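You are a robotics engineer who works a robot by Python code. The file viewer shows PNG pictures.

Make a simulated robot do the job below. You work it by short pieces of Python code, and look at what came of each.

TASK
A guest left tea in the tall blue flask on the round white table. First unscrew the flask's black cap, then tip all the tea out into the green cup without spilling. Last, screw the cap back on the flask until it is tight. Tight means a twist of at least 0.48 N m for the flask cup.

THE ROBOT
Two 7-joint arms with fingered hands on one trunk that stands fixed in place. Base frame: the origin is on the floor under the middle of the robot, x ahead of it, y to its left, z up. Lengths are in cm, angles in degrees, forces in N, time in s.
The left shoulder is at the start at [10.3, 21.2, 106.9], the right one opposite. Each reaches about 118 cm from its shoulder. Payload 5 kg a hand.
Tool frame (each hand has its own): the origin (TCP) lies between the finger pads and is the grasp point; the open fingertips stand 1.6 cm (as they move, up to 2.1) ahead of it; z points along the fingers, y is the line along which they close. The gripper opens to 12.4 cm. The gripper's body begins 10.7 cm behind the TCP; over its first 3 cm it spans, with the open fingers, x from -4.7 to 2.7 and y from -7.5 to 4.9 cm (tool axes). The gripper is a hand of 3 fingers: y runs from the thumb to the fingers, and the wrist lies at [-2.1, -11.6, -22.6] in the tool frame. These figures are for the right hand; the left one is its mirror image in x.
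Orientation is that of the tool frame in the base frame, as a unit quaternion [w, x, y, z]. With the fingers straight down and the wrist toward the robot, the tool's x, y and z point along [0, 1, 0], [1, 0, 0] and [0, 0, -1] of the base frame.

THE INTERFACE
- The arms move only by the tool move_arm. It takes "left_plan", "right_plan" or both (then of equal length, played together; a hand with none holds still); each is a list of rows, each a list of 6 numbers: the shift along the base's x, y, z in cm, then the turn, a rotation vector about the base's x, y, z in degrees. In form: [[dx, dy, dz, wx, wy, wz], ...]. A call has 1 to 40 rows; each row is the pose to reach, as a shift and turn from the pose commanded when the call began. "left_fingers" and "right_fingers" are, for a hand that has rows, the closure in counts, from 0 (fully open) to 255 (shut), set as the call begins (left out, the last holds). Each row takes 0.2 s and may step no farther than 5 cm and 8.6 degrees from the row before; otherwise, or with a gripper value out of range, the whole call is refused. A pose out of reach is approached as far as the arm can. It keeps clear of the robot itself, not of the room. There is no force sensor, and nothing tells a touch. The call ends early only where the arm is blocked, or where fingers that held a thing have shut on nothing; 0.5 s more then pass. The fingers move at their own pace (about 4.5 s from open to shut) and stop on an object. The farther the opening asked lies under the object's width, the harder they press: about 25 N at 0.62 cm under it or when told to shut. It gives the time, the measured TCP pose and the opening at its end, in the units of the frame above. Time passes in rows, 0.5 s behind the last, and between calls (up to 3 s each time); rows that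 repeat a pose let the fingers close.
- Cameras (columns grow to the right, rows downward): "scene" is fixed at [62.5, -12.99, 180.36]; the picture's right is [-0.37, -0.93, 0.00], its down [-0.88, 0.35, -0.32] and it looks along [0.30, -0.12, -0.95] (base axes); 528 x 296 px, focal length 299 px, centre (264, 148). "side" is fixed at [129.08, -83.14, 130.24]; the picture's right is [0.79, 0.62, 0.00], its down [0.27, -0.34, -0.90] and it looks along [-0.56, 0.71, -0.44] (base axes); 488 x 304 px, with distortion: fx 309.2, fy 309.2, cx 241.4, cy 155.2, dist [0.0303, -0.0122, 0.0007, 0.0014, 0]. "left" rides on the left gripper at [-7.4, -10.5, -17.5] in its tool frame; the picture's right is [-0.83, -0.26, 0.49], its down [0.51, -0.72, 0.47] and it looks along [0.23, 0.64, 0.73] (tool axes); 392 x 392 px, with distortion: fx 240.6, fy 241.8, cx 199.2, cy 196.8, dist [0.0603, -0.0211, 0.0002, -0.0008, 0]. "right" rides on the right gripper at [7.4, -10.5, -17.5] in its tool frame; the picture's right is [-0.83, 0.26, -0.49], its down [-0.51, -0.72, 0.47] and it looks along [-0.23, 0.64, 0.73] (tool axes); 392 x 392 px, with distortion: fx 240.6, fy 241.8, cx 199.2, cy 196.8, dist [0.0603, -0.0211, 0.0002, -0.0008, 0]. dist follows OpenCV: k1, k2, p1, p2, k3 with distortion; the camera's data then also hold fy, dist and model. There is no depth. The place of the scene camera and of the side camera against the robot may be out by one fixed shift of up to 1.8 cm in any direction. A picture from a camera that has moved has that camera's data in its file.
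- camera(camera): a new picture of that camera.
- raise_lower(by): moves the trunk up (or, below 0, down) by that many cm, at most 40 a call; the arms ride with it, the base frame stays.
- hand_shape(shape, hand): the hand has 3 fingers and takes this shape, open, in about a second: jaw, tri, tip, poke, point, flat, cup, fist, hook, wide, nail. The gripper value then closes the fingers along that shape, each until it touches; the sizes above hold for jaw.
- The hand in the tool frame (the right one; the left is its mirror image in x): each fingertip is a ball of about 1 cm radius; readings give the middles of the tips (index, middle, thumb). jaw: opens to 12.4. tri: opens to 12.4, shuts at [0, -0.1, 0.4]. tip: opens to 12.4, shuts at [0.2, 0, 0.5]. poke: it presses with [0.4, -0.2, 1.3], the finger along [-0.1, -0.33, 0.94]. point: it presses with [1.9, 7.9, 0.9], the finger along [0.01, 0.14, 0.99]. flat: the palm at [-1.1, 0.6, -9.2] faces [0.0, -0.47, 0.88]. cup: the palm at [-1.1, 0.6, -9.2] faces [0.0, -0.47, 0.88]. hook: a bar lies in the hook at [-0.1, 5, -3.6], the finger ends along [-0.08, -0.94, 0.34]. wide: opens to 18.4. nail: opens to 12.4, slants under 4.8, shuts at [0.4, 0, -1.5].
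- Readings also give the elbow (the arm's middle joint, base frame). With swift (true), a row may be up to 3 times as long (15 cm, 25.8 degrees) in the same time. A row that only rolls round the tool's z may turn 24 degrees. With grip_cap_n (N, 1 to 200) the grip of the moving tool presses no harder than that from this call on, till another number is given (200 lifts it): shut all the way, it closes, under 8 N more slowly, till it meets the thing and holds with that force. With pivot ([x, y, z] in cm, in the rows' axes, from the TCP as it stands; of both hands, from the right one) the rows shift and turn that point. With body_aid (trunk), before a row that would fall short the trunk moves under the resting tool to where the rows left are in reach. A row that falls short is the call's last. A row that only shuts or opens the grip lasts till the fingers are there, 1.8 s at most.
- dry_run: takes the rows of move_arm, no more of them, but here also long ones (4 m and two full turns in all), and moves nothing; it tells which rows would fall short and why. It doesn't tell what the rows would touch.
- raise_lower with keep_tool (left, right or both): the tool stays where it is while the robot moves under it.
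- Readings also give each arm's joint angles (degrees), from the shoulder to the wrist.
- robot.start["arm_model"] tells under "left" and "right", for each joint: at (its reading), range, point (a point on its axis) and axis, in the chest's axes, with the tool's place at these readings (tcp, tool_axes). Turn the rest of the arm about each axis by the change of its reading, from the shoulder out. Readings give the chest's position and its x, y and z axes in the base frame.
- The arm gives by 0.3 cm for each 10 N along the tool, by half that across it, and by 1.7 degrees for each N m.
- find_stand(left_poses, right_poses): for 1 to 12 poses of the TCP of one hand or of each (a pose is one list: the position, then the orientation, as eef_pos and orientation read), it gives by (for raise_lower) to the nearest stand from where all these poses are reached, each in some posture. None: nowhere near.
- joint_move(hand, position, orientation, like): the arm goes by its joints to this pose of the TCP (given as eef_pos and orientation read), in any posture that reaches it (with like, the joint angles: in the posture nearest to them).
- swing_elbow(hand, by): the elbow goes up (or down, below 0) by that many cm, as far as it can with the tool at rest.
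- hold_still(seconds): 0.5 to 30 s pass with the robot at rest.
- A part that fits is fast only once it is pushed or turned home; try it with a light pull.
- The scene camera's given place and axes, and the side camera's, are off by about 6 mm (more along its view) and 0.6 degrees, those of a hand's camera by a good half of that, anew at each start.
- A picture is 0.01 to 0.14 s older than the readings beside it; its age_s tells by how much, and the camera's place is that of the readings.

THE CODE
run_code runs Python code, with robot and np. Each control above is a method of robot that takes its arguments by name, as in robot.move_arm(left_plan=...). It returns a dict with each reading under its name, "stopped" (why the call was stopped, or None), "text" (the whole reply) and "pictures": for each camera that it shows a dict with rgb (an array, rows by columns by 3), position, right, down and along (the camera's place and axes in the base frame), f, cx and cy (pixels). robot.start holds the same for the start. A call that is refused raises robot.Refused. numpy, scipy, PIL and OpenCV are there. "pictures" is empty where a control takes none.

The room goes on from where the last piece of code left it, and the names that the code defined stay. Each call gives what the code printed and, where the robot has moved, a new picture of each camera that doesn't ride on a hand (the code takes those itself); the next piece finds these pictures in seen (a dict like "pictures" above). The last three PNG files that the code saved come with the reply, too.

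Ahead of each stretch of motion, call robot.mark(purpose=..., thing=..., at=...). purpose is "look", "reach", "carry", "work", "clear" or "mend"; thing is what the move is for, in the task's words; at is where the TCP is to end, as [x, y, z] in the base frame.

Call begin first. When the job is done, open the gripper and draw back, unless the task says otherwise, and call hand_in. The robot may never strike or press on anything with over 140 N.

Request:
begin()

```text
The code runs in /workdir/runs/start0.
time_s: 0.0
left_eef_pos: [67.75, 10.37, 113.11]
left_orientation: [0.0, 0.707, 0.707, -0.001]
left_width: 12.36
left_shape: jaw
left_fingertips: [[-0.95, 7.06, 0.45], [1.6, 7.04, 0.52], [0.0, -7.18, 0.27]]
left_joint angles: [131.8, 39.4, -56.4, 116.1, 72.1, -110.4, 66.1]
left_elbow: [48.77, 49.22, 112.31]
right_eef_pos: [68.7, -44.24, 110.83]
right_orientation: [0.001, 0.707, 0.707, 0.0]
right_width: 12.38
right_shape: jaw
right_fingertips: [[0.83, 7.11, 0.43], [-1.6, 7.18, 0.49], [-0.01, -7.14, 0.29]]
right_joint angles: [26.2, 113.5, 28.0, 108.9, 98.6, -64.4, 31.7]
right_elbow: [17.28, -64.38, 126.7]
trunk travel left (down, up): [-25.8, 30.6]
chest position: [8.77, 0.03, 108.03]
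chest axes: [[0.7987, 0.0002, -0.6017], [-0.0002, 1.0, 0.0], [0.6017, 0.0001, 0.7987]]
at 0 s; pictures: scene, side
```

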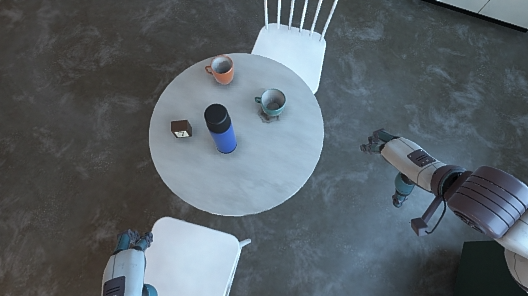

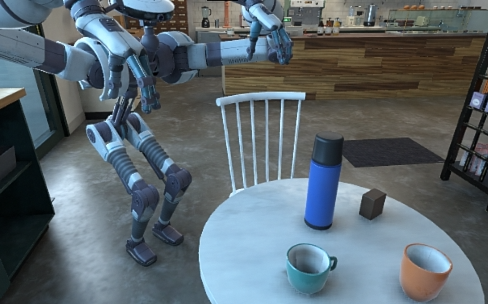

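```python
from PIL import Image
import cv2, json
s=robot.start
print(s.keys())
for k,v in s.items():
    if k not in('pictures','text'): print(k, v)
for k,p in s['pictures'].items():
    print(k,{a:b for a,b in p.items() if a!='rgb'})
def save(rgb,name,scale=3,crop=None):
    im=Image.fromarray(np.asarray(rgb).astype(np.uint8))
    if crop: im=im.crop(crop)
    im=im.resize((int(im.width*scale),int(im.height*scale)),Image.LANCZOS)
    im.save(name)
save(s['pictures']['scene']['rgb'],'a.png',3)
save(s['pictures']['side']['rgb'],'b.png',3)
```

```text
dict_keys(['stopped', 'text', 'time_s', 'left_eef_pos', 'left_orientation', 'left_width', 'left_shape', 'left_fingertips', 'left_joint angles', 'left_elbow', 'right_eef_pos', 'right_orientation', 'right_width', 'right_shape', 'right_fingertips', 'right_joint angles', 'right_elbow', 'trunk travel left (down, up)', 'chest position', 'chest axes', 'pictures', 'arm_model'])
stopped None
time_s 0.0
left_eef_pos [67.75, 10.37, 113.11]
left_orientation [0.0, 0.707, 0.707, -0.001]
left_width 12.36
left_shape jaw
left_fingertips [[-0.95, 7.06, 0.45], [1.6, 7.04, 0.52], [0.0, -7.18, 0.27]]
left_joint angles [131.8, 39.4, -56.4, 116.1, 72.1, -110.4, 66.1]
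left_elbow [48.77, 49.22, 112.31]
right_eef_pos [68.7, -44.24, 110.83]
right_orientation [0.001, 0.707, 0.707, 0.0]
right_width 12.38
right_shape jaw
right_fingertips [[0.83, 7.11, 0.43], [-1.6, 7.18, 0.49], [-0.01, -7.14, 0.29]]
right_joint angles [26.2, 113.5, 28.0, 108.9, 98.6, -64.4, 31.7]
right_elbow [17.28, -64.38, 126.7]
trunk travel left (down, up) [-25.8, 30.6]
chest position [8.77, 0.03, 108.03]
chest axes [[0.7987, 0.0002, -0.6017], [-0.0002, 1.0, 0.0], [0.6017, 0.0001, 0.7987]]
arm_model {'left': {'at': [131.82, 39.43, -56.4, 116.07, 72.14, -110.4, 66.12], 'range': [[-66.0, 170.0], [-23.0, 147.0], [-147.0, 147.0], [2.0, 144.0], [-164.0, 164.0], [-115.0, 115.0], [-172.0, 172.0]], 'point': [[2.0, 12.79, 0.0], [2.0, 21.17, 0.0], [10.26, 30.29, 7.39], [29.63, 49.25, 27.39], [28.27, 38.17, 36.77], [21.35, 12.43, 50.61], [26.64, 12.44, 49.1]], 'axis': [[0.0, -1.0, 0.0], [-0.6668, 0.0, 0.7452], [-0.5756, -0.6351, -0.5151], [0.8173, -0.4274, -0.3863], [0.2303, 0.857, -0.461], [-0.252, -0.405, -0.8789], [-0.9612, -0.0001, 0.2757]], 'slides': [False, False, False, False, False, False, False], 'tcp': [44.17, 10.3, 39.57], 'tool_axes': [[-0.0001, 1.0, -0.0001], [0.7987, 0.0002, 0.6018], [0.6018, 0.0, -0.7987]]}, 'right': {'at': [26.18, 113.51, 27.97, 108.86, 98.62, -64.37, 31.68], 'range': [[-66.0, 170.0], [-23.0, 147.0], [-147.0, 147.0], [2.0, 144.0], [-164.0, 164.0], [-115.0, 115.0], [-172.0, 172.0]], 'point': [[2.0, -12.8, 0.0], [2.0, -21.17, 0.0], [-0.53, -34.33, 5.14], [-4.26, -64.37, 19.91], [4.71, -60.58, 30.76], [23.55, -46.37, 49.33], [28.84, -46.37, 47.81]], 'axis': [[0.0, -1.0, 0.0], [-0.8974, 0.0, -0.4413], [-0.176, -0.917, 0.3579], [-0.7782, 0.3523, 0.5199], [0.6274, 0.4734, 0.6184], [0.1446, -0.851, 0.5048], [0.9613, -0.0002, -0.2755]], 'slides': [False, False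, False, False, False, False, False], 'tcp': [46.37, -44.24, 38.29], 'tool_axes': [[0.0002, 1.0, 0.0], [0.7986, -0.0001, 0.6019], [0.6019, -0.0001, -0.7986]]}}
scene {'position': array([ 62.5 , -12.99, 180.36]), 'right': array([-0.3705, -0.9289,  0.    ]), 'down': array([-0.8785,  0.3504, -0.3248]), 'along': array([ 0.3017, -0.1203, -0.9458]), 'f': 298.7, 'cx': 264.0, 'cy': 148.0, 'age_s': 0.027}
right {'position': array([ 58.29, -36.92, 128.19]), 'right': array([ 0.261 , -0.8312,  0.4909]), 'down': array([-0.723 , -0.5052, -0.4711]), 'along': array([ 0.6396, -0.232 , -0.7329]), 'f': 240.6, 'cx': 199.2, 'cy': 196.8, 'fy': 241.8, 'dist': array([ 0.0603, -0.0211,  0.0002, -0.0008,  0.    ]), 'model': 'radial', 'age_s': 0.032}
left {'position': array([ 57.26,   2.91, 130.64]), 'right': array([-0.2628, -0.8296, -0.4925]), 'down': array([-0.721 ,  0.5081, -0.4711]), 'along': array([ 0.6411,  0.2313, -0.7318]), 'f': 240.6, 'cx': 199.2, 'cy': 196.8, 'fy': 241.8, 'dist': array([ 0.0603, -0.0211,  0.0002, -0.0008,  0.    ]), 'model': 'radial', 'age_s': 0.051}
side {'position': array([129.08, -83.14, 130.24]), 'right': array([0.7858, 0.6185, 0.    ]), 'down': array([ 0.271 , -0.3442, -0.8989]), 'along': array([-0.556 ,  0.7064, -0.4381]), 'f': 309.2, 'cx': 241.4, 'cy': 155.2, 'fy': 309.2, 'dist': array([ 0.0303, -0.0122,  0.0007,  0.0014,  0.    ]), 'model': 'radial', 'age_s': 0.053}
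at 0 s; pictures: a.png, b.png
```

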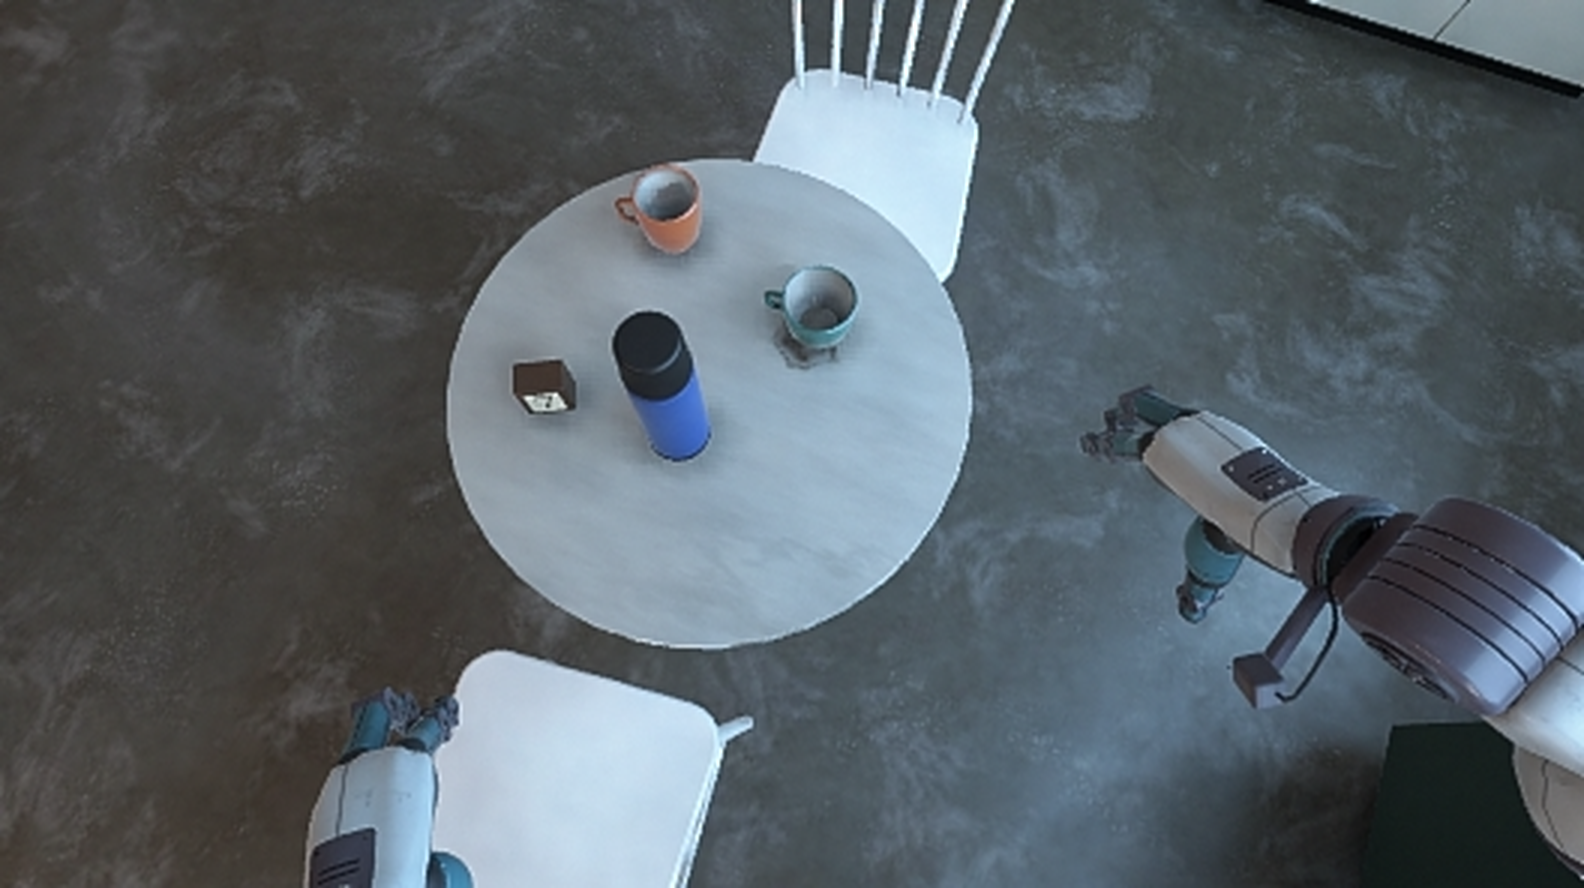

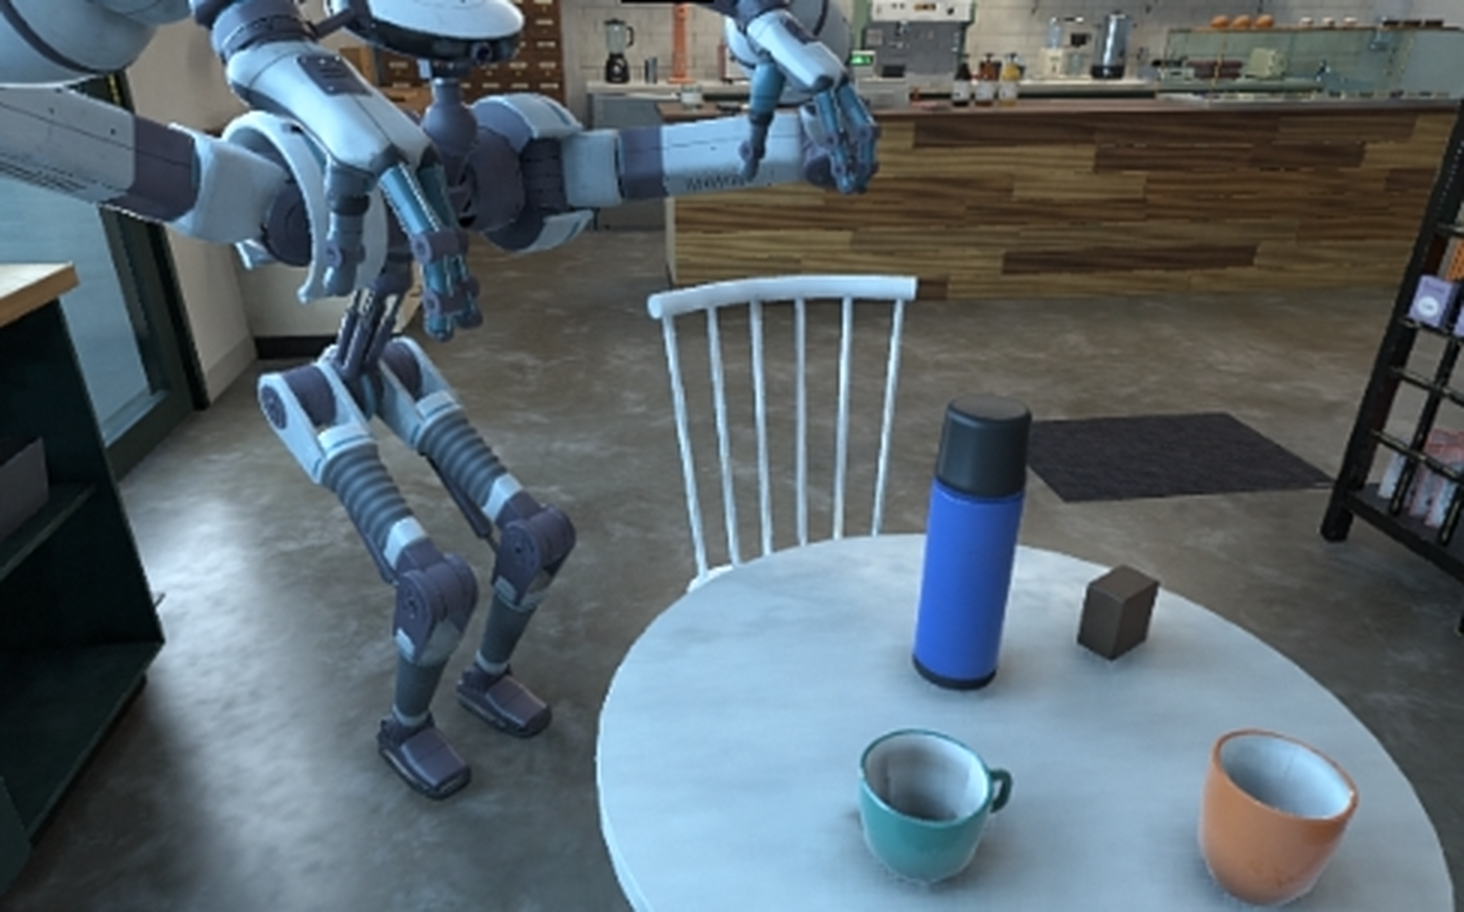

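```python
P0=s['pictures']
save(np.hstack([P0['left']['rgb'],P0['right']['rgb']]),'a.png',2)
save(P0['scene']['rgb'],'b.png',7,(140,40,340,220))
save(P0['side']['rgb'],'c.png',6,(270,120,470,304))
```

```text
at 0 s; pictures: a.png, b.png, c.png
```

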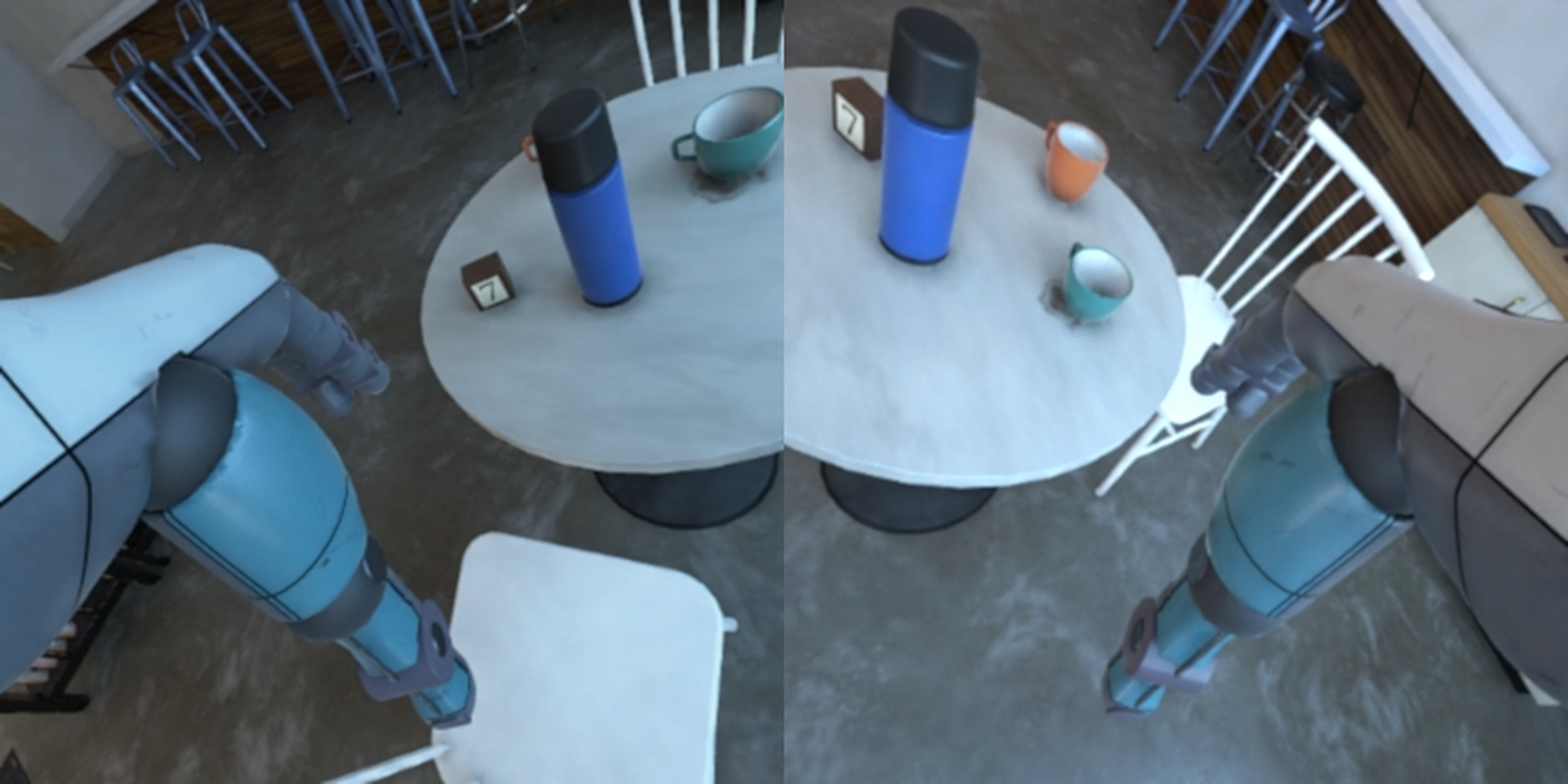

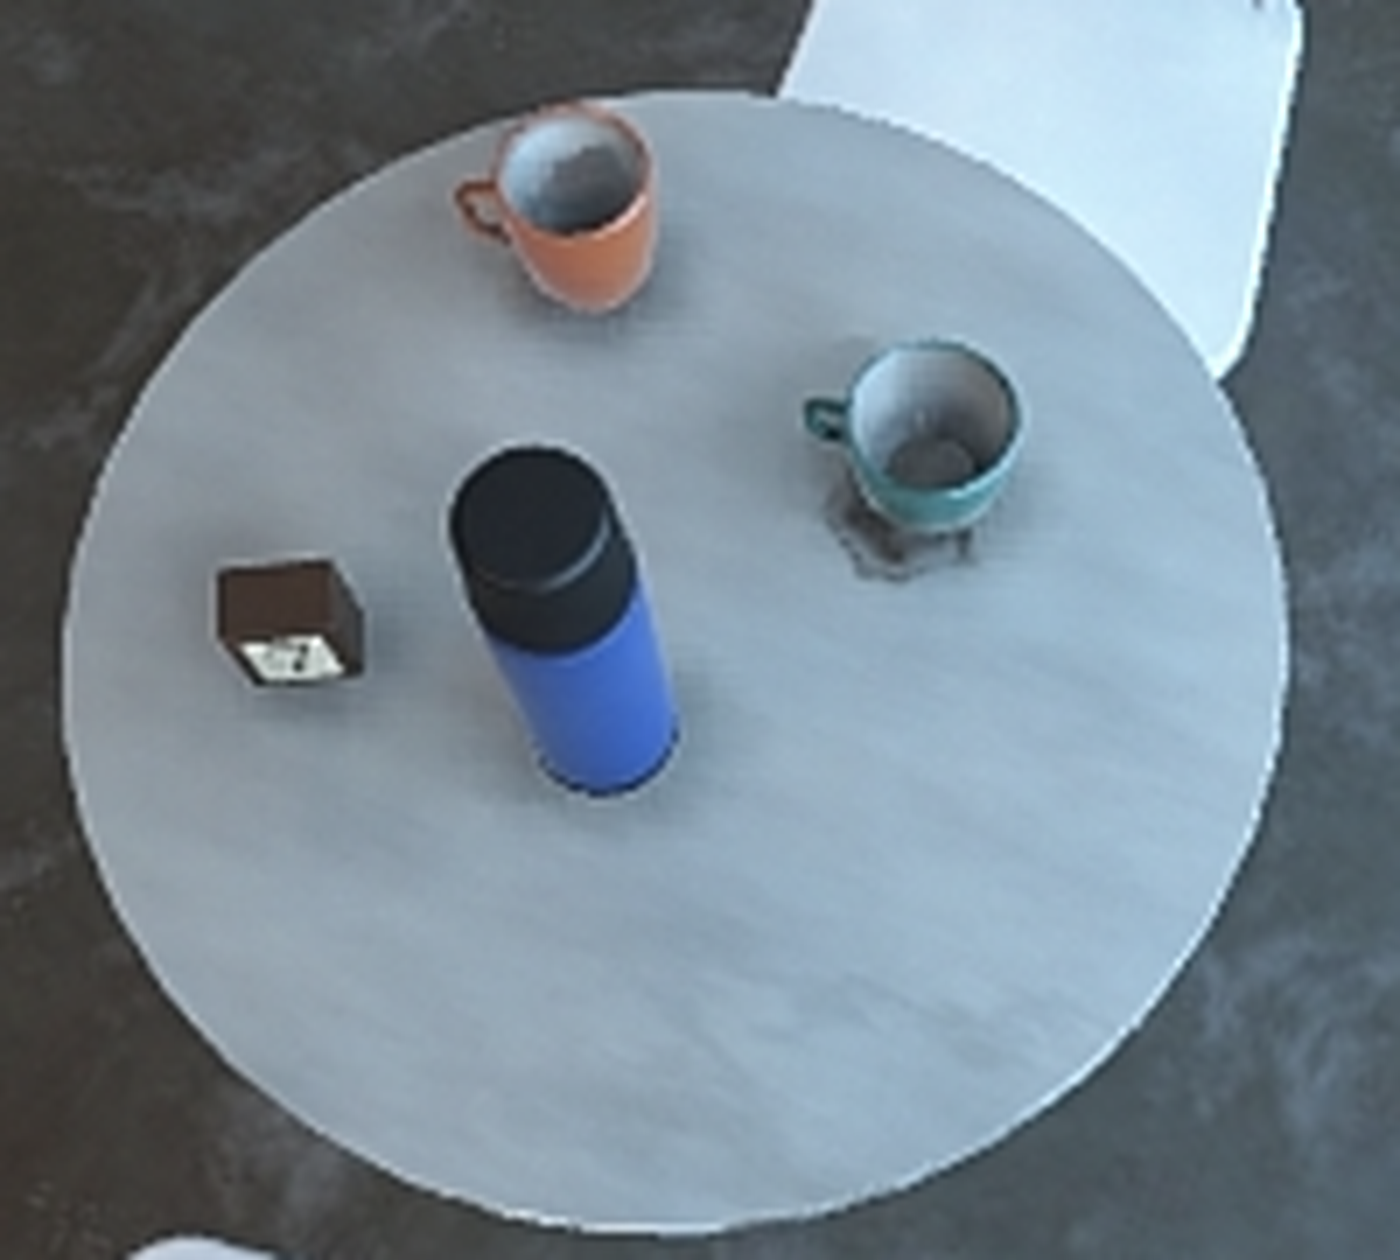

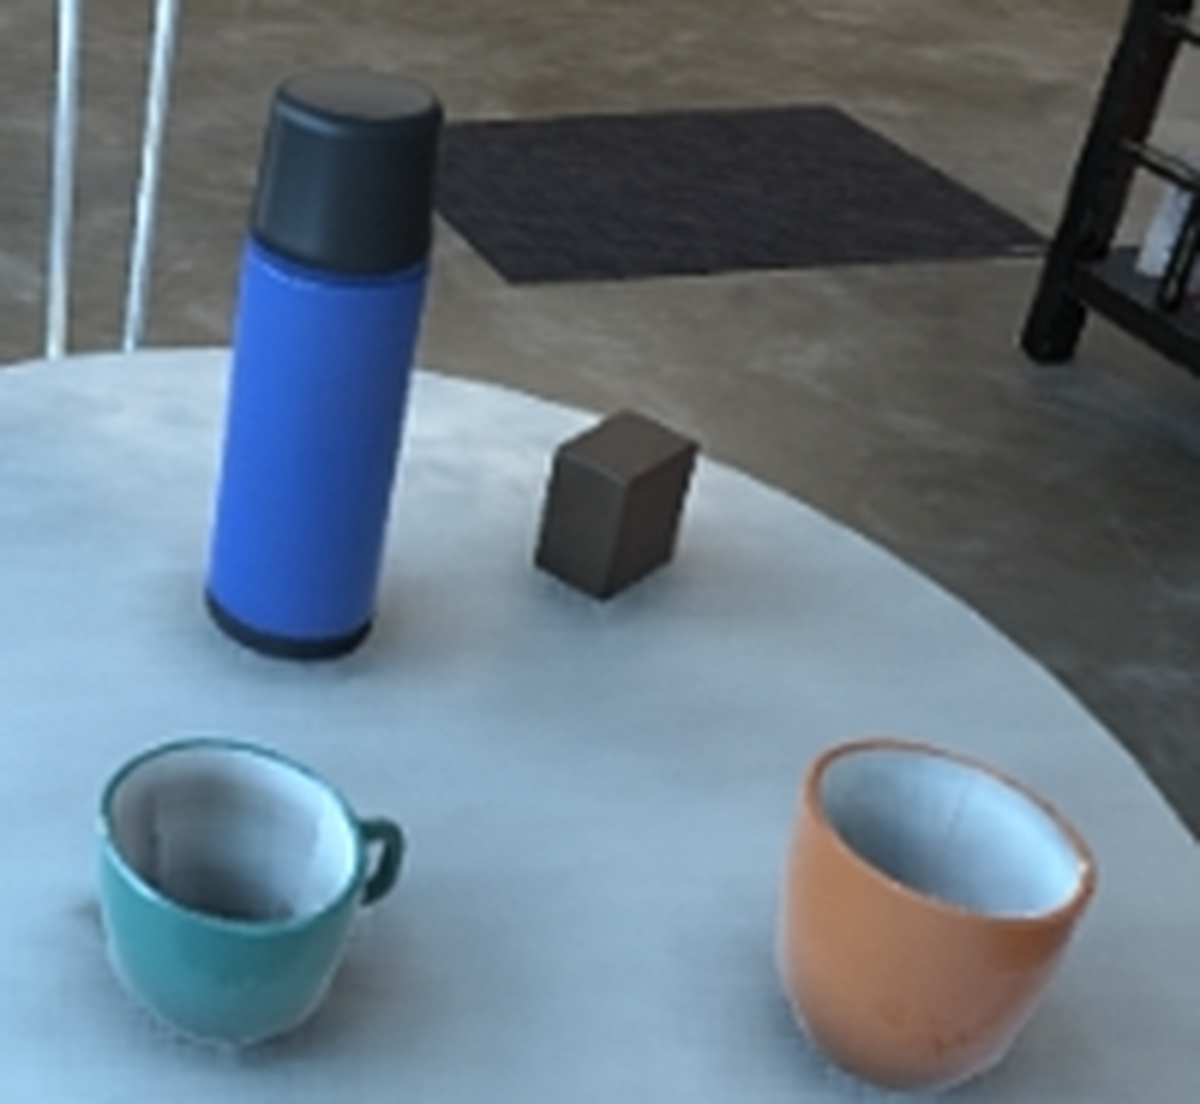

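```python
from scipy.spatial.transform import Rotation as Rot
from scipy.optimize import least_squares
np.set_printoptions(precision=2,suppress=True,linewidth=160)
def K(p): return np.array([[p['f'],0,p['cx']],[0,p.get('fy',p['f']),p['cy']],[0,0,1.]])
def D(p): return np.array(p.get('dist',np.zeros(5)),float)
def CR(p): return np.array([p['right'],p['down'],p['along']],float)
def proj(p,X):
    X=np.atleast_2d(X).astype(float); c=(X-p['position'])@CR(p).T
    x=c[:,0]/c[:,2]; y=c[:,1]/c[:,2]; k1,k2,p1,p2,k3=D(p); r2=x*x+y*y
    r2c=np.minimum(r2,2.5)
    rad=1+k1*r2c+k2*r2c**2
    xd=x*rad+2*p1*x*y+p2*(r2+2*x*x); yd=y*rad+p1*(r2+2*y*y)+2*p2*x*y
    k=K(p); return np.stack([xd*k[0,0]+k[0,2],yd*k[1,1]+k[1,2]],1)
def ray(p,uv):
    n=cv2.undistortPoints(np.array([[uv]],float),K(p),D(p))[0,0]
    d=np.array([n[0],n[1],1])@CR(p); return d/np.linalg.norm(d)
def onz(p,uv,z):
    d=ray(p,uv); return p['position']+d*(z-p['position'][2])/d[2]
def tri(obs):
    A=np.zeros((3,3));b=np.zeros(3)
    for p,uv in obs:
        d=ray(p,uv);M=np.eye(3)-np.outer(d,d);A+=M;b+=M@p['position']
    X=np.linalg.solve(A,b)
    return X,[round(float(np.linalg.norm(np.cross(ray(p,uv),X-p['position']))),2) for p,uv in obs]
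sc,sd,L,R=P0['scene'],P0['side'],P0['left'],P0['right']
S=lambda x,y:(140+x/7,40+y/7)
Sd=lambda x,y:(270+x/6,120+y/6)
captop=[(sc,S(530,515)),(sd,Sd(358,95)),(L,(567/2,112/2)),(R,((935-784)/2,33/2))]
cuprim=[(sc,S(935,420)),(sd,Sd(233,835)),(L,(738/2,114/2)),(R,((1101-784)/2,273/2))]
orim=[(sc,S(575,170)),(sd,Sd(950,832)),(R,((1081-784)/2,143/2))]
for n,o in (('cap',captop),('cup',cuprim),('orange',orim)):
    print(n,tri(o),tri(o[:2]),tri(o[-2:]))
```

```text
cap (array([102.57, -13.62, 100.93]), [0.46, 0.34, 0.37, 0.1]) (array([102.6 , -14.02, 101.18]), [0.25, 0.25]) (array([102.88, -13.36, 100.65]), [0.0, 0.0])
cup (array([109.87, -35.18,  81.7 ]), [0.6, 0.31, 0.32, 0.46]) (array([109.86, -35.74,  82.03]), [0.07, 0.07]) (array([109.73, -34.72,  81.83]), [0.0, 0.0])
orange (array([129.38, -22.61,  84.2 ]), [0.57, 0.26, 0.46]) (array([129.41, -22.99,  84.52]), [0.3, 0.3]) (array([129.22, -22.28,  83.89]), [0.12, 0.12])
at 0 s; pictures: none, as the robot has not moved
```

```python
from PIL import ImageDraw
def circ(c,r,n=90,R=None):
    t=np.linspace(0,2*np.pi,n); P=np.stack([r*np.cos(t),r*np.sin(t),0*t],1)
    if R is not None: P=P@R.T
    return P+np.array(c)
def overlay(p,curves,crop=None,scale=4,cols=None,pts=None):
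    im=Image.fromarray(np.asarray(p['rgb']).astype(np.uint8))
    if crop is None: crop=(0,0,im.width,im.height)
    im=im.crop(crop); im=im.resize((int(im.width*scale),int(im.height*scale)),Image.BICUBIC)
    d=ImageDraw.Draw(im)
    for i,c in enumerate(curves):
        uv=(proj(p,c)-np.array(crop[:2]))*scale
        col=cols[i] if cols else ['red','yellow','lime','magenta','cyan','orange'][i%6]
        if len(uv)==1: d.ellipse([uv[0,0]-3,uv[0,1]-3,uv[0,0]+3,uv[0,1]+3],outline=col)
        else: d.line([tuple(a) for a in uv],fill=col,width=1)
    return im
def cat(ims,name):
    W=sum(i.width for i in ims);H=max(i.height for i in ims);o=Image.new('RGB',(W,H));x=0
    for i in ims:o.paste(i,(x,0));x+=i.width
    o.save(name)
# table edge points
tb={'sc':[S(65,650),S(1290,650),S(680,1235),S(700,92),S(200,320),S(1215,375),S(220,1065),S(1130,1040)],
    'sd':[Sd(180,349),Sd(560,402),Sd(880,542),Sd(1130,762),(599/3,740/3),(690/3,592/3)],
    'L':[(421/2,315/2),(480/2,187/2),(660/2,85/2)],
    'R':[((1186-784)/2,320/2),((840-784)/2,66/2),((1130-784)/2,197/2),((1000-784)/2,106/2)]}
cams={'sc':sc,'sd':sd,'L':L,'R':R}
def f(x): return [np.linalg.norm(onz(cams[k],uv,x[2])[:2]-x[:2])-x[3] for k in tb for uv in tb[k]]
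r=least_squares(f,[100,-20,74,35]);print(r.x,r.fun)
zt=r.x[2]
cv=[circ([102.75,-13.5,z],3.75) for z in (zt,93.8,100.7)]+[circ([109.8,-35,81.8],4.7),circ(r.x[:3],r.x[3],200)]
cat([overlay(sc,cv,(190,80,300,170),7),overlay(sd,cv,(275,125,355,304),5)],'a.png')
cat([overlay(L,cv,(250,30,392,165),5),overlay(R,cv,(35,0,185,170),5)],'b.png')
```

```text
[108.02 -19.65  74.13  33.59] [-0.29  0.22 -0.08  0.48 -0.09  0.37 -0.01  0.21 -0.13 -0.26 -0.32 -1.01 -0.09  0.22  0.1   0.38 -1.14 -0.76  0.72  0.62  0.83]
at 0 s; pictures: a.png, b.png
```

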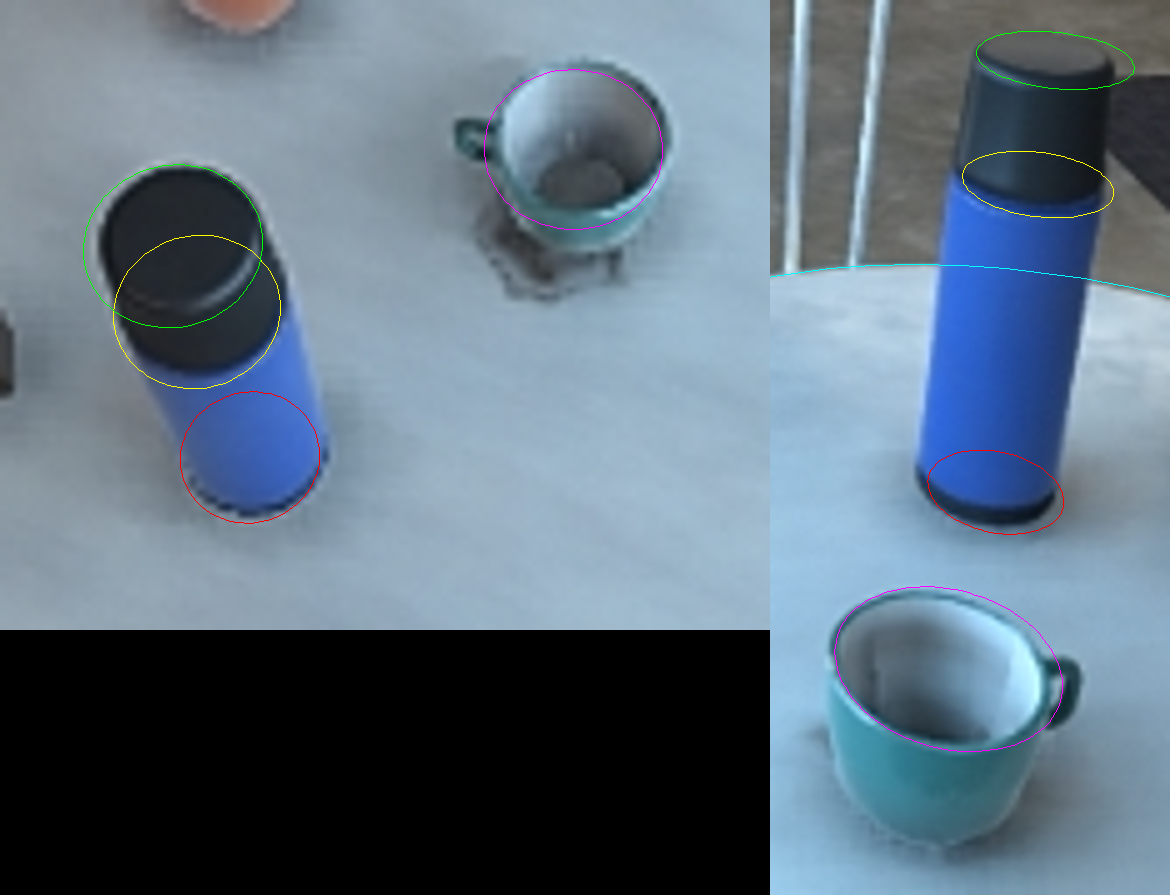

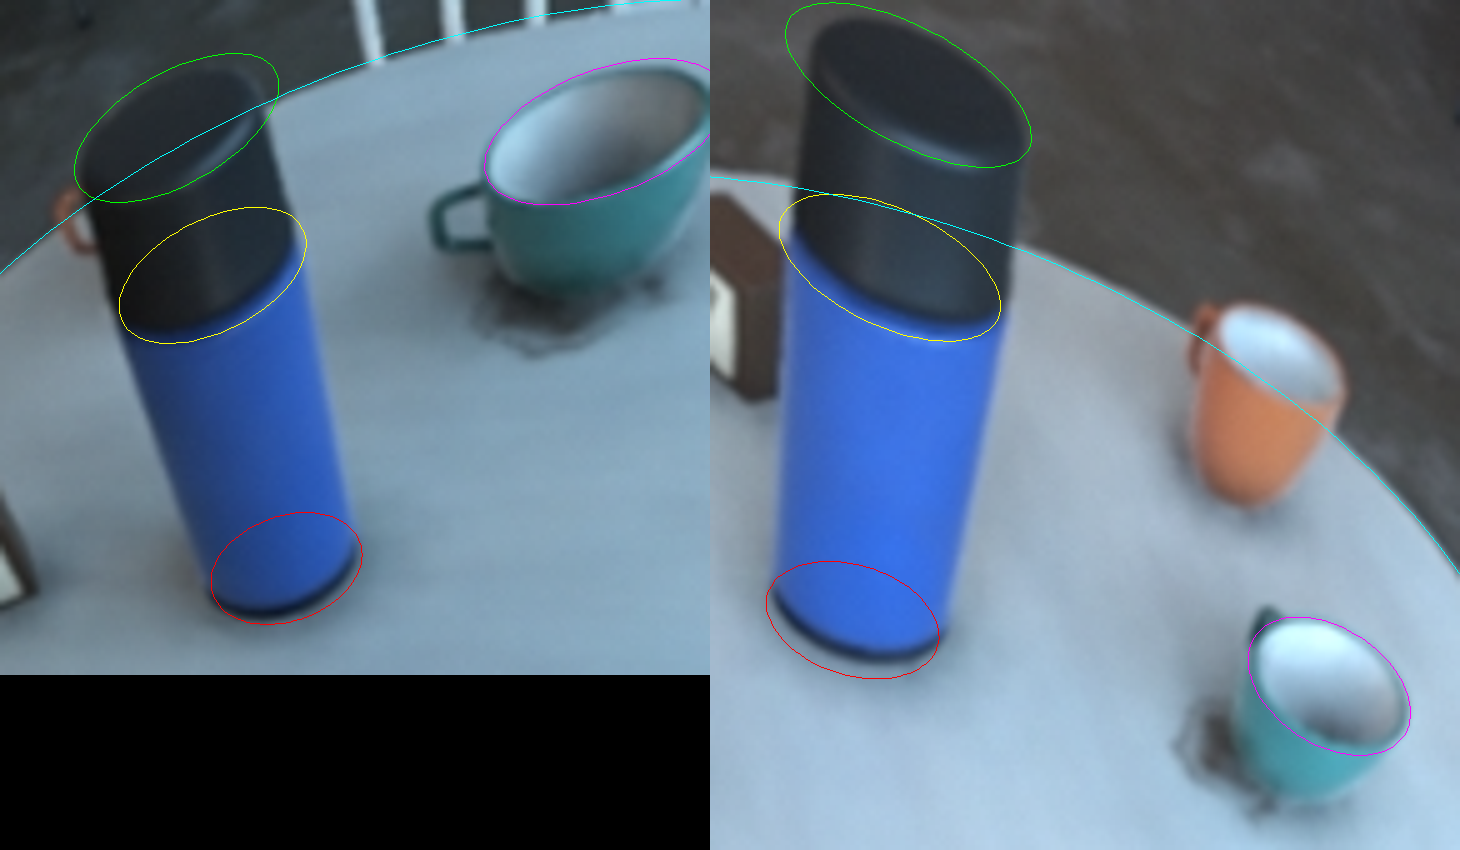

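```python
from scipy.ndimage import map_coordinates, gaussian_filter
def corr(p,c):
    q=dict(p); M=CR(p)
    q['position']=np.array(p['position'])+np.array(c[:3])@M
    M2=Rot.from_rotvec(np.radians(c[3:6])).as_matrix()@M
    q['right'],q['down'],q['along']=M2; return q
def sil(p,c,r,z0,z1,side,n=12,r1=None):
    v=np.array(c[:2])-p['position'][:2]; d=np.linalg.norm(v); v/=d; nrm=np.array([-v[1],v[0]])*side
    out=[]
    for t in np.linspace(0,1,n):
        rr=r if r1 is None else r+(r1-r)*t
        q=np.array(c[:2])+rr*(nrm*np.sqrt(1-(rr/d)**2)-v*rr/d); out.append([*q,z0+(z1-z0)*t])
    return np.array(out)
def arc(p,c,r,a0,a1,n=16):
    v=p['position'][:2]-np.array(c[:2]); a=np.arctan2(v[1],v[0])+np.radians(np.linspace(a0,a1,n))
    return np.stack([c[0]+r*np.cos(a),c[1]+r*np.sin(a),c[2]+0*a],1)
def normals(uv):
    t=np.gradient(uv,axis=0); t/=np.linalg.norm(t,axis=1)[:,None]; return np.stack([-t[:,1],t[:,0]],1)
def feat(p,kind):
    a=np.asarray(p['rgb']).astype(float)
    if kind=='blue': return a[...,2]-(a[...,0]+a[...,1])/2
    if kind=='gray': return a.mean(2)
    if kind=='green': return a[...,1]-(a[...,0]+a[...,2])/2
def snap(p,X,kind,w=3,thr=4,ridge=False):
    F=feat(p,kind); uv=proj(p,X); N=normals(uv); out=[]
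    ts=np.arange(-w,w+.01,.1)
    for u,n in zip(uv,N):
        if not(w<u[0]<F.shape[1]-w and w<u[1]<F.shape[0]-w): continue
        q=u+ts[:,None]*n
        v=map_coordinates(F,[q[:,1]-.5,q[:,0]-.5],order=1)
        g=np.abs(gaussian_filter(v,5,order=1,mode='nearest'))*10
        i=g.argmax()
        if g[i]>thr and 0<i<len(ts)-1: out.append(q[i])
    return np.array(out).reshape(-1,2)
def cres(p,X,pts):
    if len(pts)==0: return np.zeros(0)
    uv=proj(p,X); a=uv[:-1]; t=uv[1:]-a; l=np.linalg.norm(t,axis=1); t=t/l[:,None]
    d=pts[:,None]-a[None]; s_=np.clip((d*t).sum(2),0,l); e=d-s_[...,None]*t
    i=np.linalg.norm(e,axis=2).argmin(1); dd=d[np.arange(len(pts)),i]
    return t[i,0]*dd[:,1]-t[i,1]*dd[:,0]
G0=dict(fx=102.75,fy=-13.5,fr=3.75,zt=74.5,zc=94.0,rc=3.6,ztop=100.6,rt=3.2,cx=109.8,cy=-35,cz=81.8,cr=4.2,tx=108,ty=-19.6,tr=33.5)
def curves(p,g):
    c=[g['fx'],g['fy']]
    return {'sl':(sil(p,c,g['fr'],77,92,1),'blue'),'sr':(sil(p,c,g['fr'],77,92,-1),'blue'),
     'base':(arc(p,c+[g['zt']+.15],g['fr']-.05,-50,50),'gray'),'capb':(arc(p,c+[g['zc']],g['rc'],-70,70),'blue'),
     'top':(arc(p,c+[g['ztop']],g['rt'],105,255),'gray'),
     'cup':(arc(p,[g['cx'],g['cy'],g['cz']],g['cr'],-180,180,40),'gray'),
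     'tab':(arc(p,[g['tx'],g['ty'],g['zt']],g['tr'],70,290,60),'gray')}
views=[('scene',sc),('side',sd),('left',L),('right',R)]
C={k:np.zeros(6) for k in('scene','side','left','right')}
# first: point-based camera alignment
ptobs=[dict(zip(['scene','side','left','right'],[o[1] for o in captop])),dict(zip(['scene','side','left','right'],[o[1] for o in cuprim])),dict(zip(['scene','side','right'],[o[1] for o in orim]))]
sig={'scene':np.array([1,1,1.2,.5,.5,.5]),'side':np.array([1,1,1.2,.5,.5,.5]),'left':np.array([.25,.25,.35,.3,.3,.3]),'right':np.array([.25,.25,.35,.3,.3,.3])}
names=list(C)
def f(x):
    cc={k:x[6*i:6*i+6] for i,k in enumerate(names)}; X=x[24:].reshape(-1,3); r=[cc[k]/sig[k] for k in names]
    for Xi,o in zip(X,ptobs):
        for k,uv in o.items(): r.append((proj(corr(P0[k],cc[k]),Xi)[0]-uv)/.7)
    return np.concatenate(r)
r=least_squares(f,np.r_[np.zeros(24),102.7,-13.5,100.8,109.8,-35,81.8,129.4,-22.6,84.2])
C={k:r.x[6*i:6*i+6] for i,k in enumerate(names)};print(C,r.x[24:])
G=dict(G0);G['fx'],G['fy']=r.x[24:26];G['cx'],G['cy'],G['cz']=r.x[27:30]
def fit(views,G,C,w=2.5,skip=()):
    meas=[]
    for vi,(k,p) in enumerate(views):
        q=corr(p,C[k]); meas.append({n:snap(q,X,kind,w if n!='cup' else min(w,1.5)) for n,(X,kind) in curves(q,G).items() if (vi,n) not in skip})
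    gk=list(G)
    def f(x):
        cc={k:x[6*i:6*i+6] for i,k in enumerate(names)}; g=dict(zip(gk,x[24:])); r=[cc[k]/sig[k] for k in names]
        for (k,p),m in zip(views,meas):
            q=corr(p,cc[k]); cv=curves(q,g)
            for n,pts in m.items():
                e=cres(q,cv[n][0],pts)/.5; r.append(.6*e/(1+(e/1.5)**2)**.35)
        return np.concatenate(r)
    r=least_squares(f,np.r_[np.concatenate([C[k] for k in names]),[G[k] for k in gk]])
    return dict(zip(gk,r.x[24:])),{k:r.x[6*i:6*i+6] for i,k in enumerate(names)},meas,r
for w in(3,2,2):
    G,C,meas,r=fit(views,G,C,w)
print({k:round(v,2) for k,v in G.items()},C,np.std(r.fun))
def ov(k,p,crop,scale):
    q=corr(p,C[k]); return overlay(q,[v[0] for v in curves(q,G).values()],crop,scale)
cat([ov('scene',sc,(190,80,300,170),7),ov('side',sd,(275,125,355,304),5)],'a.png')
cat([ov('left',L,(250,30,392,165),5),ov('right',R,(35,0,185,170),5)],'b.png')
```

```text
{'scene': array([-0.36,  0.04,  0.65,  0.12,  0.17,  0.09]), 'side': array([ 0.54,  0.15,  0.13,  0.1 , -0.22, -0.08]), 'left': array([-0.01, -0.01,  0.02,  0.02,  0.08, -0.02]), 'right': array([ 0.04,  0.05, -0.11,  0.02, -0.09,  0.01])} [103.01 -13.34 100.59 110.26 -34.94  81.34 129.9  -22.22  83.69]
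{'fx': np.float64(103.21), 'fy': np.float64(-13.35), 'fr': np.float64(3.75), 'zt': np.float64(74.18), 'zc': np.float64(94.0), 'rc': np.float64(3.52), 'ztop': np.float64(100.57), 'rt': np.float64(3.19), 'cx': np.float64(110.37), 'cy': np.float64(-35.04), 'cz': np.float64(81.5), 'cr': np.float64(4.37), 'tx': np.float64(108.59), 'ty': np.float64(-19.16), 'tr': np.float64(33.12)} {'scene': array([-0.7 ,  0.01,  1.49,  0.03,  0.12, -0.46]), 'side': array([ 0.33,  0.96,  0.02, -0.36, -0.47,  0.27]), 'left': array([ 0.02,  0.03,  0.03, -0.16,  0.14, -0.06]), 'right': array([ 0.11, -0.06, -0.35,  0.01, -0.04,  0.42])} 0.34583517976199085
at 0 s; pictures: a.png, b.png
```

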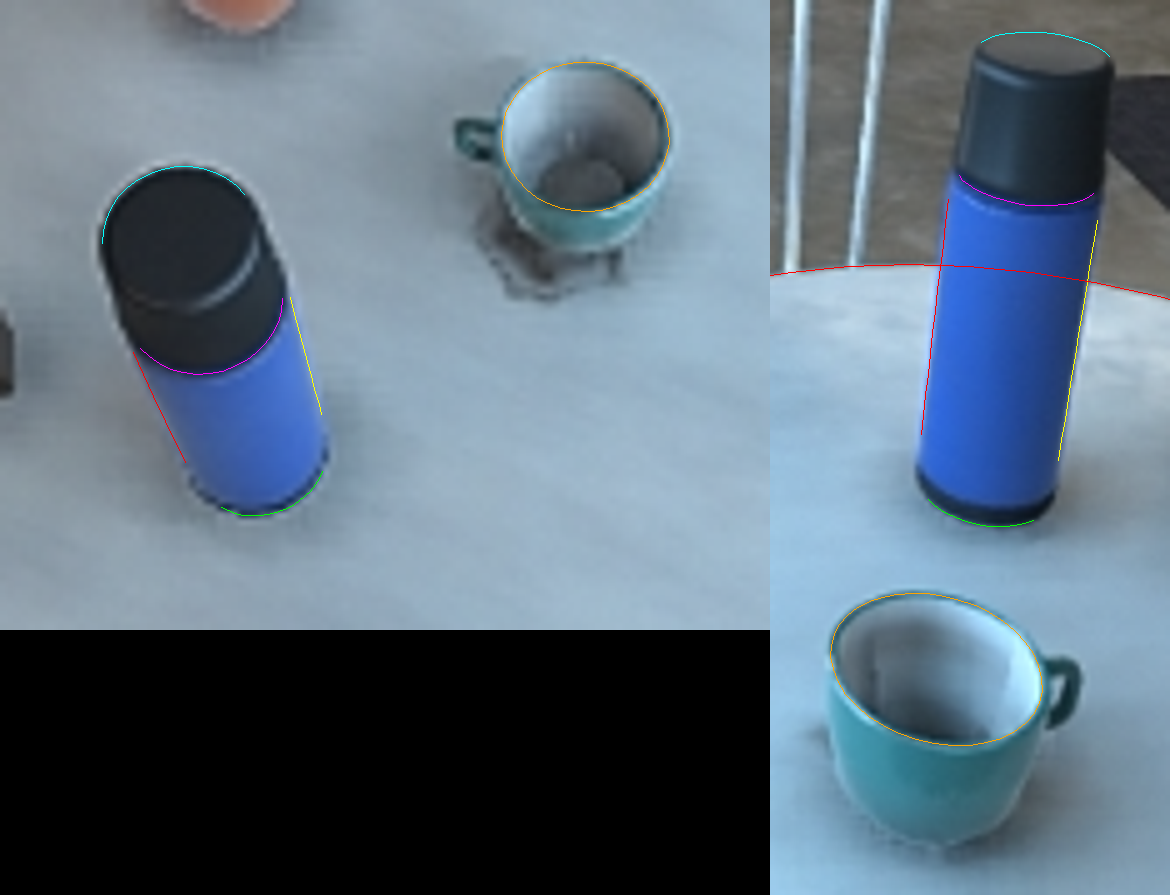

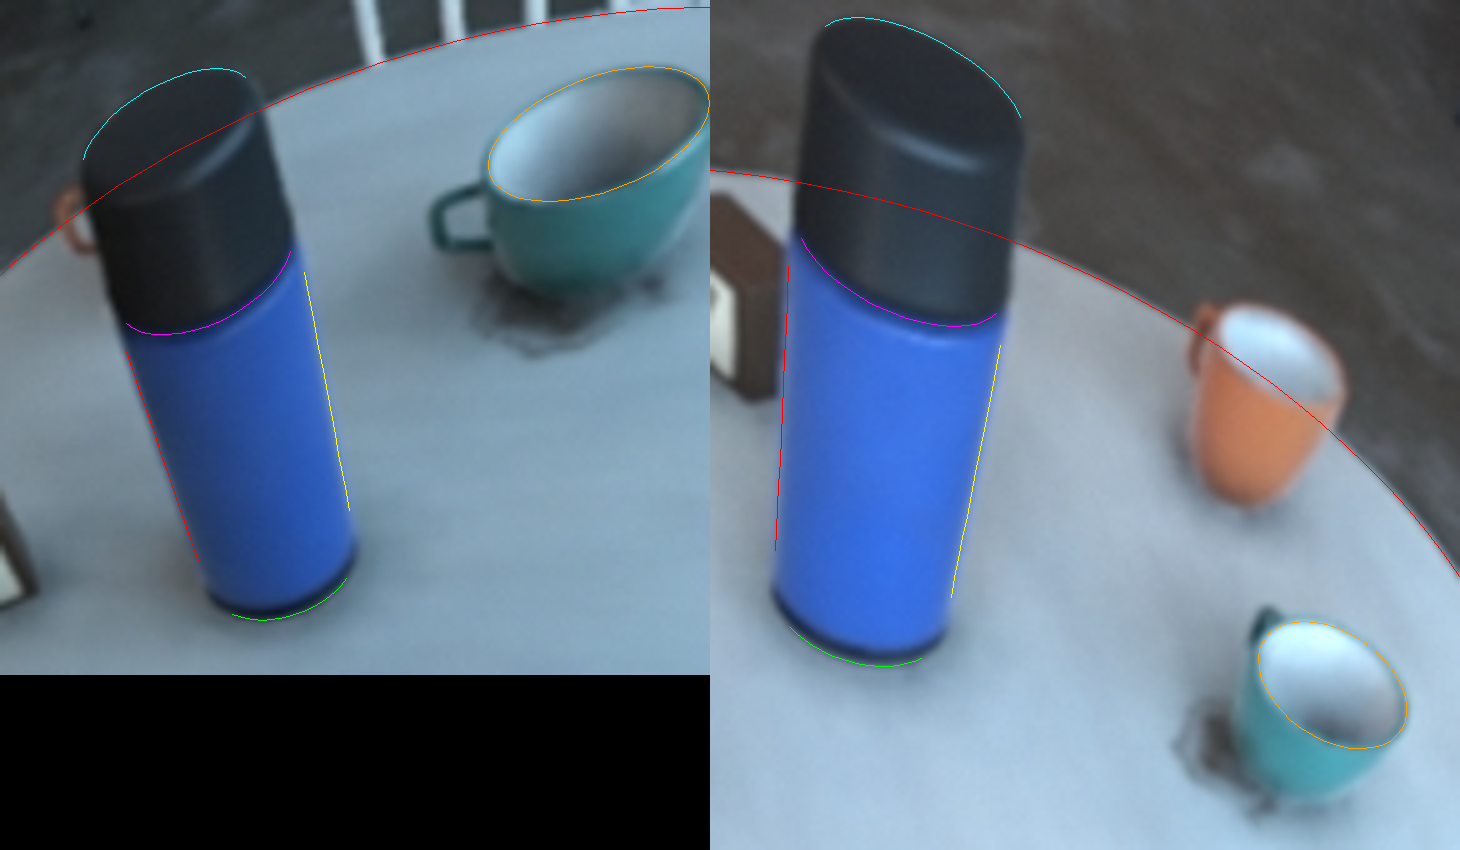

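```python
scq,sdq,Lq,Rq=[corr(P0[k],C[k]) for k in names]
# chair seat front corners
print('seat',tri([(scq,(490/3,650/3)),(Lq,(485/2,533/2))]),tri([(scq,(712/3,712/3)),(Lq,(705/2,585/2))]))
for z in (45,46): print('seat back-left', onz(sdq,(700/3,575/3),z), 'spindle foot L cam',onz(Lq,(445/2,748/2),z))
for y in (10,15,20,25,30,35):
    for uv in [(652/3,305/3),(915/3,287/3)]:
        d=ray(sdq,uv); print(y,sdq['position']+d*(y-sdq['position'][1])/d[1],end=' ')
    print()
print('block',tri([(scq,S(275,598)),(sdq,Sd(628,445)),(Lq,(483/2,268/2))]))
print([onz(scq,S(*u),80.3) for u in [(218,568),(330,558),(330,632),(220,638)]])
def quat(M):
    q=Rot.from_matrix(M).as_quat(); return [float(q[3]),*map(float,q[:3])]
def mat(q): return Rot.from_quat([q[1],q[2],q[3],q[0]]).as_matrix()
def Rz(a): return Rot.from_euler('z',a,degrees=True).as_matrix()
def Rv(ax,a): ax=np.array(ax,float); return Rot.from_rotvec(ax/np.linalg.norm(ax)*np.radians(a)).as_matrix()
DOWN=np.array([[0,1,0],[1,0,0],[0,0,-1.]]).T
SIDE=np.array([[0,0,-1.],[0,1,0],[1,0,0]]).T
F=np.array([G['fx'],G['fy']])
for a in (-90,-60,-30,0,30,60,90,120):
    print(a,robot.find_stand(right_poses=[[*map(float,F),98.0,*quat(Rz(a)@DOWN)]])['text'])
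for a in (-20,-45,-70,-90):
    print('L',a,robot.find_stand(left_poses=[[*map(float,F),86.0,*quat(Rz(a)@SIDE)]])['text'])
```

```text
seat (array([93.92, 24.6 , 41.36]), [0.18, 0.18]) (array([72.66, -3.25, 40.39]), [0.42, 0.42])
seat back-left [45.08 19.74 45.  ] spindle foot L cam [65.36 42.68 45.  ]
seat back-left [46.08 18.52 46.  ] spindle foot L cam [65.27 42.22 46.  ]
10 [44.65 10.   93.69] 10 [ 84.06  10.   102.8 ] 
15 [40.09 15.   91.78] 15 [ 81.62  15.   101.38] 
20 [35.54 20.   89.87] 20 [79.18 20.   99.95] 
25 [30.98 25.   87.95] 25 [76.74 25.   98.53] 
30 [26.43 30.   86.04] 30 [74.29 30.   97.1 ] 
35 [21.88 35.   84.13] 35 [71.85 35.   95.68] 
block (array([113.57,  -0.14,  81.06]), [0.19, 0.1, 0.27])
[array([116.86,   2.3 ,  80.3 ]), array([115.21,  -3.21,  80.3 ]), array([111.26,  -1.98,  80.3 ]), array([113.07,   3.31,  80.3 ])]
-90 by: None
-60 by: -10.0
-30 by: 0.0
0 by: 0.0
30 by: 0.0
60 by: None
90 by: None
120 by: None
L -20 by: -20.0
L -45 by: -10.0
L -70 by: -20.0
L -90 by: -20.0
at 0 s; pictures: scene, side
```

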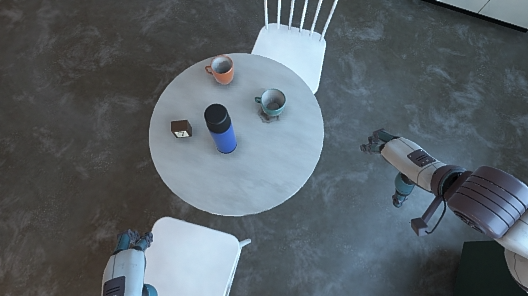

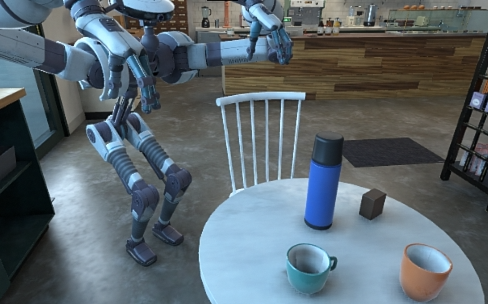

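```python
AM=s['arm_model']
ST=dict(s)
def fk(h,q,st=None):
    st=st or ST; m=AM[h]; Rm=np.eye(3); t=np.zeros(3); pts=[]
    for i in range(7):
        p=np.array(m['point'][i]); pts.append(Rm@p+t)
        Ri=Rv(m['axis'][i],q[i]-m['at'][i]); t=Rm@(p-Ri@p)+t; Rm=Rm@Ri
    Cc=np.array(st['chest axes']).T; c0=np.array(st['chest position'])
    return c0+Cc@(Rm@np.array(m['tcp'])+t), Cc@Rm@np.array(m['tool_axes']).T, c0+np.array(pts)@Cc.T
def ik(h,p,M,q0,st=None,wq=.002):
    lo,hi=np.array(AM[h]['range']).T
    def f(q):
        pp,MM,_=fk(h,q,st); return np.r_[pp-p,np.degrees(Rot.from_matrix(MM@M.T).as_rotvec())*.5,wq*(q-q0)]
    r=least_squares(f,np.clip(q0,lo+1.1,hi-1.1),bounds=(lo+1,hi-1)); return r.x,np.linalg.norm(r.fun[:6])
print(fk('left',AM['left']['at'])[0],fk('right',AM['right']['at'])[2])
CMD={h:(np.array(s[h+'_eef_pos']),mat(s[h+'_orientation'])) for h in('left','right')}
def row(h,p,M):
    p0,M0=CMD[h]; return [*map(float,np.array(p)-p0),*map(float,np.degrees(Rot.from_matrix(M@M0.T).as_rotvec()))]
SIDER=np.array([[0,0,1.],[0,-1,0],[1,0,0]]).T
for a in(20,40,60,80):
    print('R',a,robot.dry_run(right_plan=[row('right',[*F,86],Rz(a)@SIDER)])['text'])
for a in(-30,-50):
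    print('L',a,robot.dry_run(left_plan=[row('left',[*F,86],Rz(a)@SIDE)])['text'])
save(R['rgb'],'a.png',4,(140,40,392,260))
save(sd['rgb'],'b.png',6,(190,70,330,220))
```

```text
[ 67.86  10.34 113.06] [[ 10.37 -12.77 106.83]
 [ 10.37 -21.14 106.83]
 [ 11.45 -34.3  112.45]
 [ 17.36 -64.34 126.5 ]
 [ 31.05 -60.55 129.76]
 [ 57.27 -46.33 133.26]
 [ 60.58 -46.33 128.86]]
R 20 right hand would fall short: row 1 (row 1: joint 1, 7 at its end (1 is at the shoulder); short by 8.0 cm and 17.0 degrees; another posture of the arm reaches the last pose; with body_aid the robot looks for a place from which the rows are in reach)
right fingertips at the last pose, as now bent (base frame): [[106.1, -19.9, 86.9], [106.2, -19.9, 84.4], [101.0, -6.5, 86.0]]
R 40 right hand would fall short: row 1 (row 1: joint 1, 7 at its end (1 is at the shoulder); short by 7.8 cm and 15.0 degrees; another posture of the arm reaches the last pose; with body_aid the robot looks for a place from which the rows are in reach)
right fingertips at the last pose, as now bent (base frame): [[108.1, -18.5, 86.9], [108.3, -18.5, 84.4], [98.8, -7.7, 86.0]]
R 60 every row is in reach
right fingertips at the last pose, as now bent (base frame): [[109.6, -16.5, 86.9], [109.7, -16.5, 84.4], [97.1, -9.6, 86.0]]
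R 80 right hand would fall short: row 1 (row 1: joint 1, 5 at its end (1 is at the shoulder); short by 7.3 cm and 13.0 degrees; another posture of the arm reaches the last pose; with body_aid the robot looks for a place from which the rows are in reach)
right fingertips at the last pose, as now bent (base frame): [[110.3, -14.2, 86.9], [110.4, -14.1, 84.4], [96.2, -11.9, 86.0]]
L -30 every row is in reach
left fingertips at the last pose, as now bent (base frame): [[107.1, -7.5, 87.0], [107.2, -7.5, 84.5], [99.8, -19.8, 86.1]]
L -50 every row is in reach
left fingertips at the last pose, as now bent (base frame): [[108.9, -9.2, 87.0], [109.0, -9.2, 84.5], [97.8, -18.2, 86.1]]
at 0 s; pictures: scene, side, a.png, b.png
```

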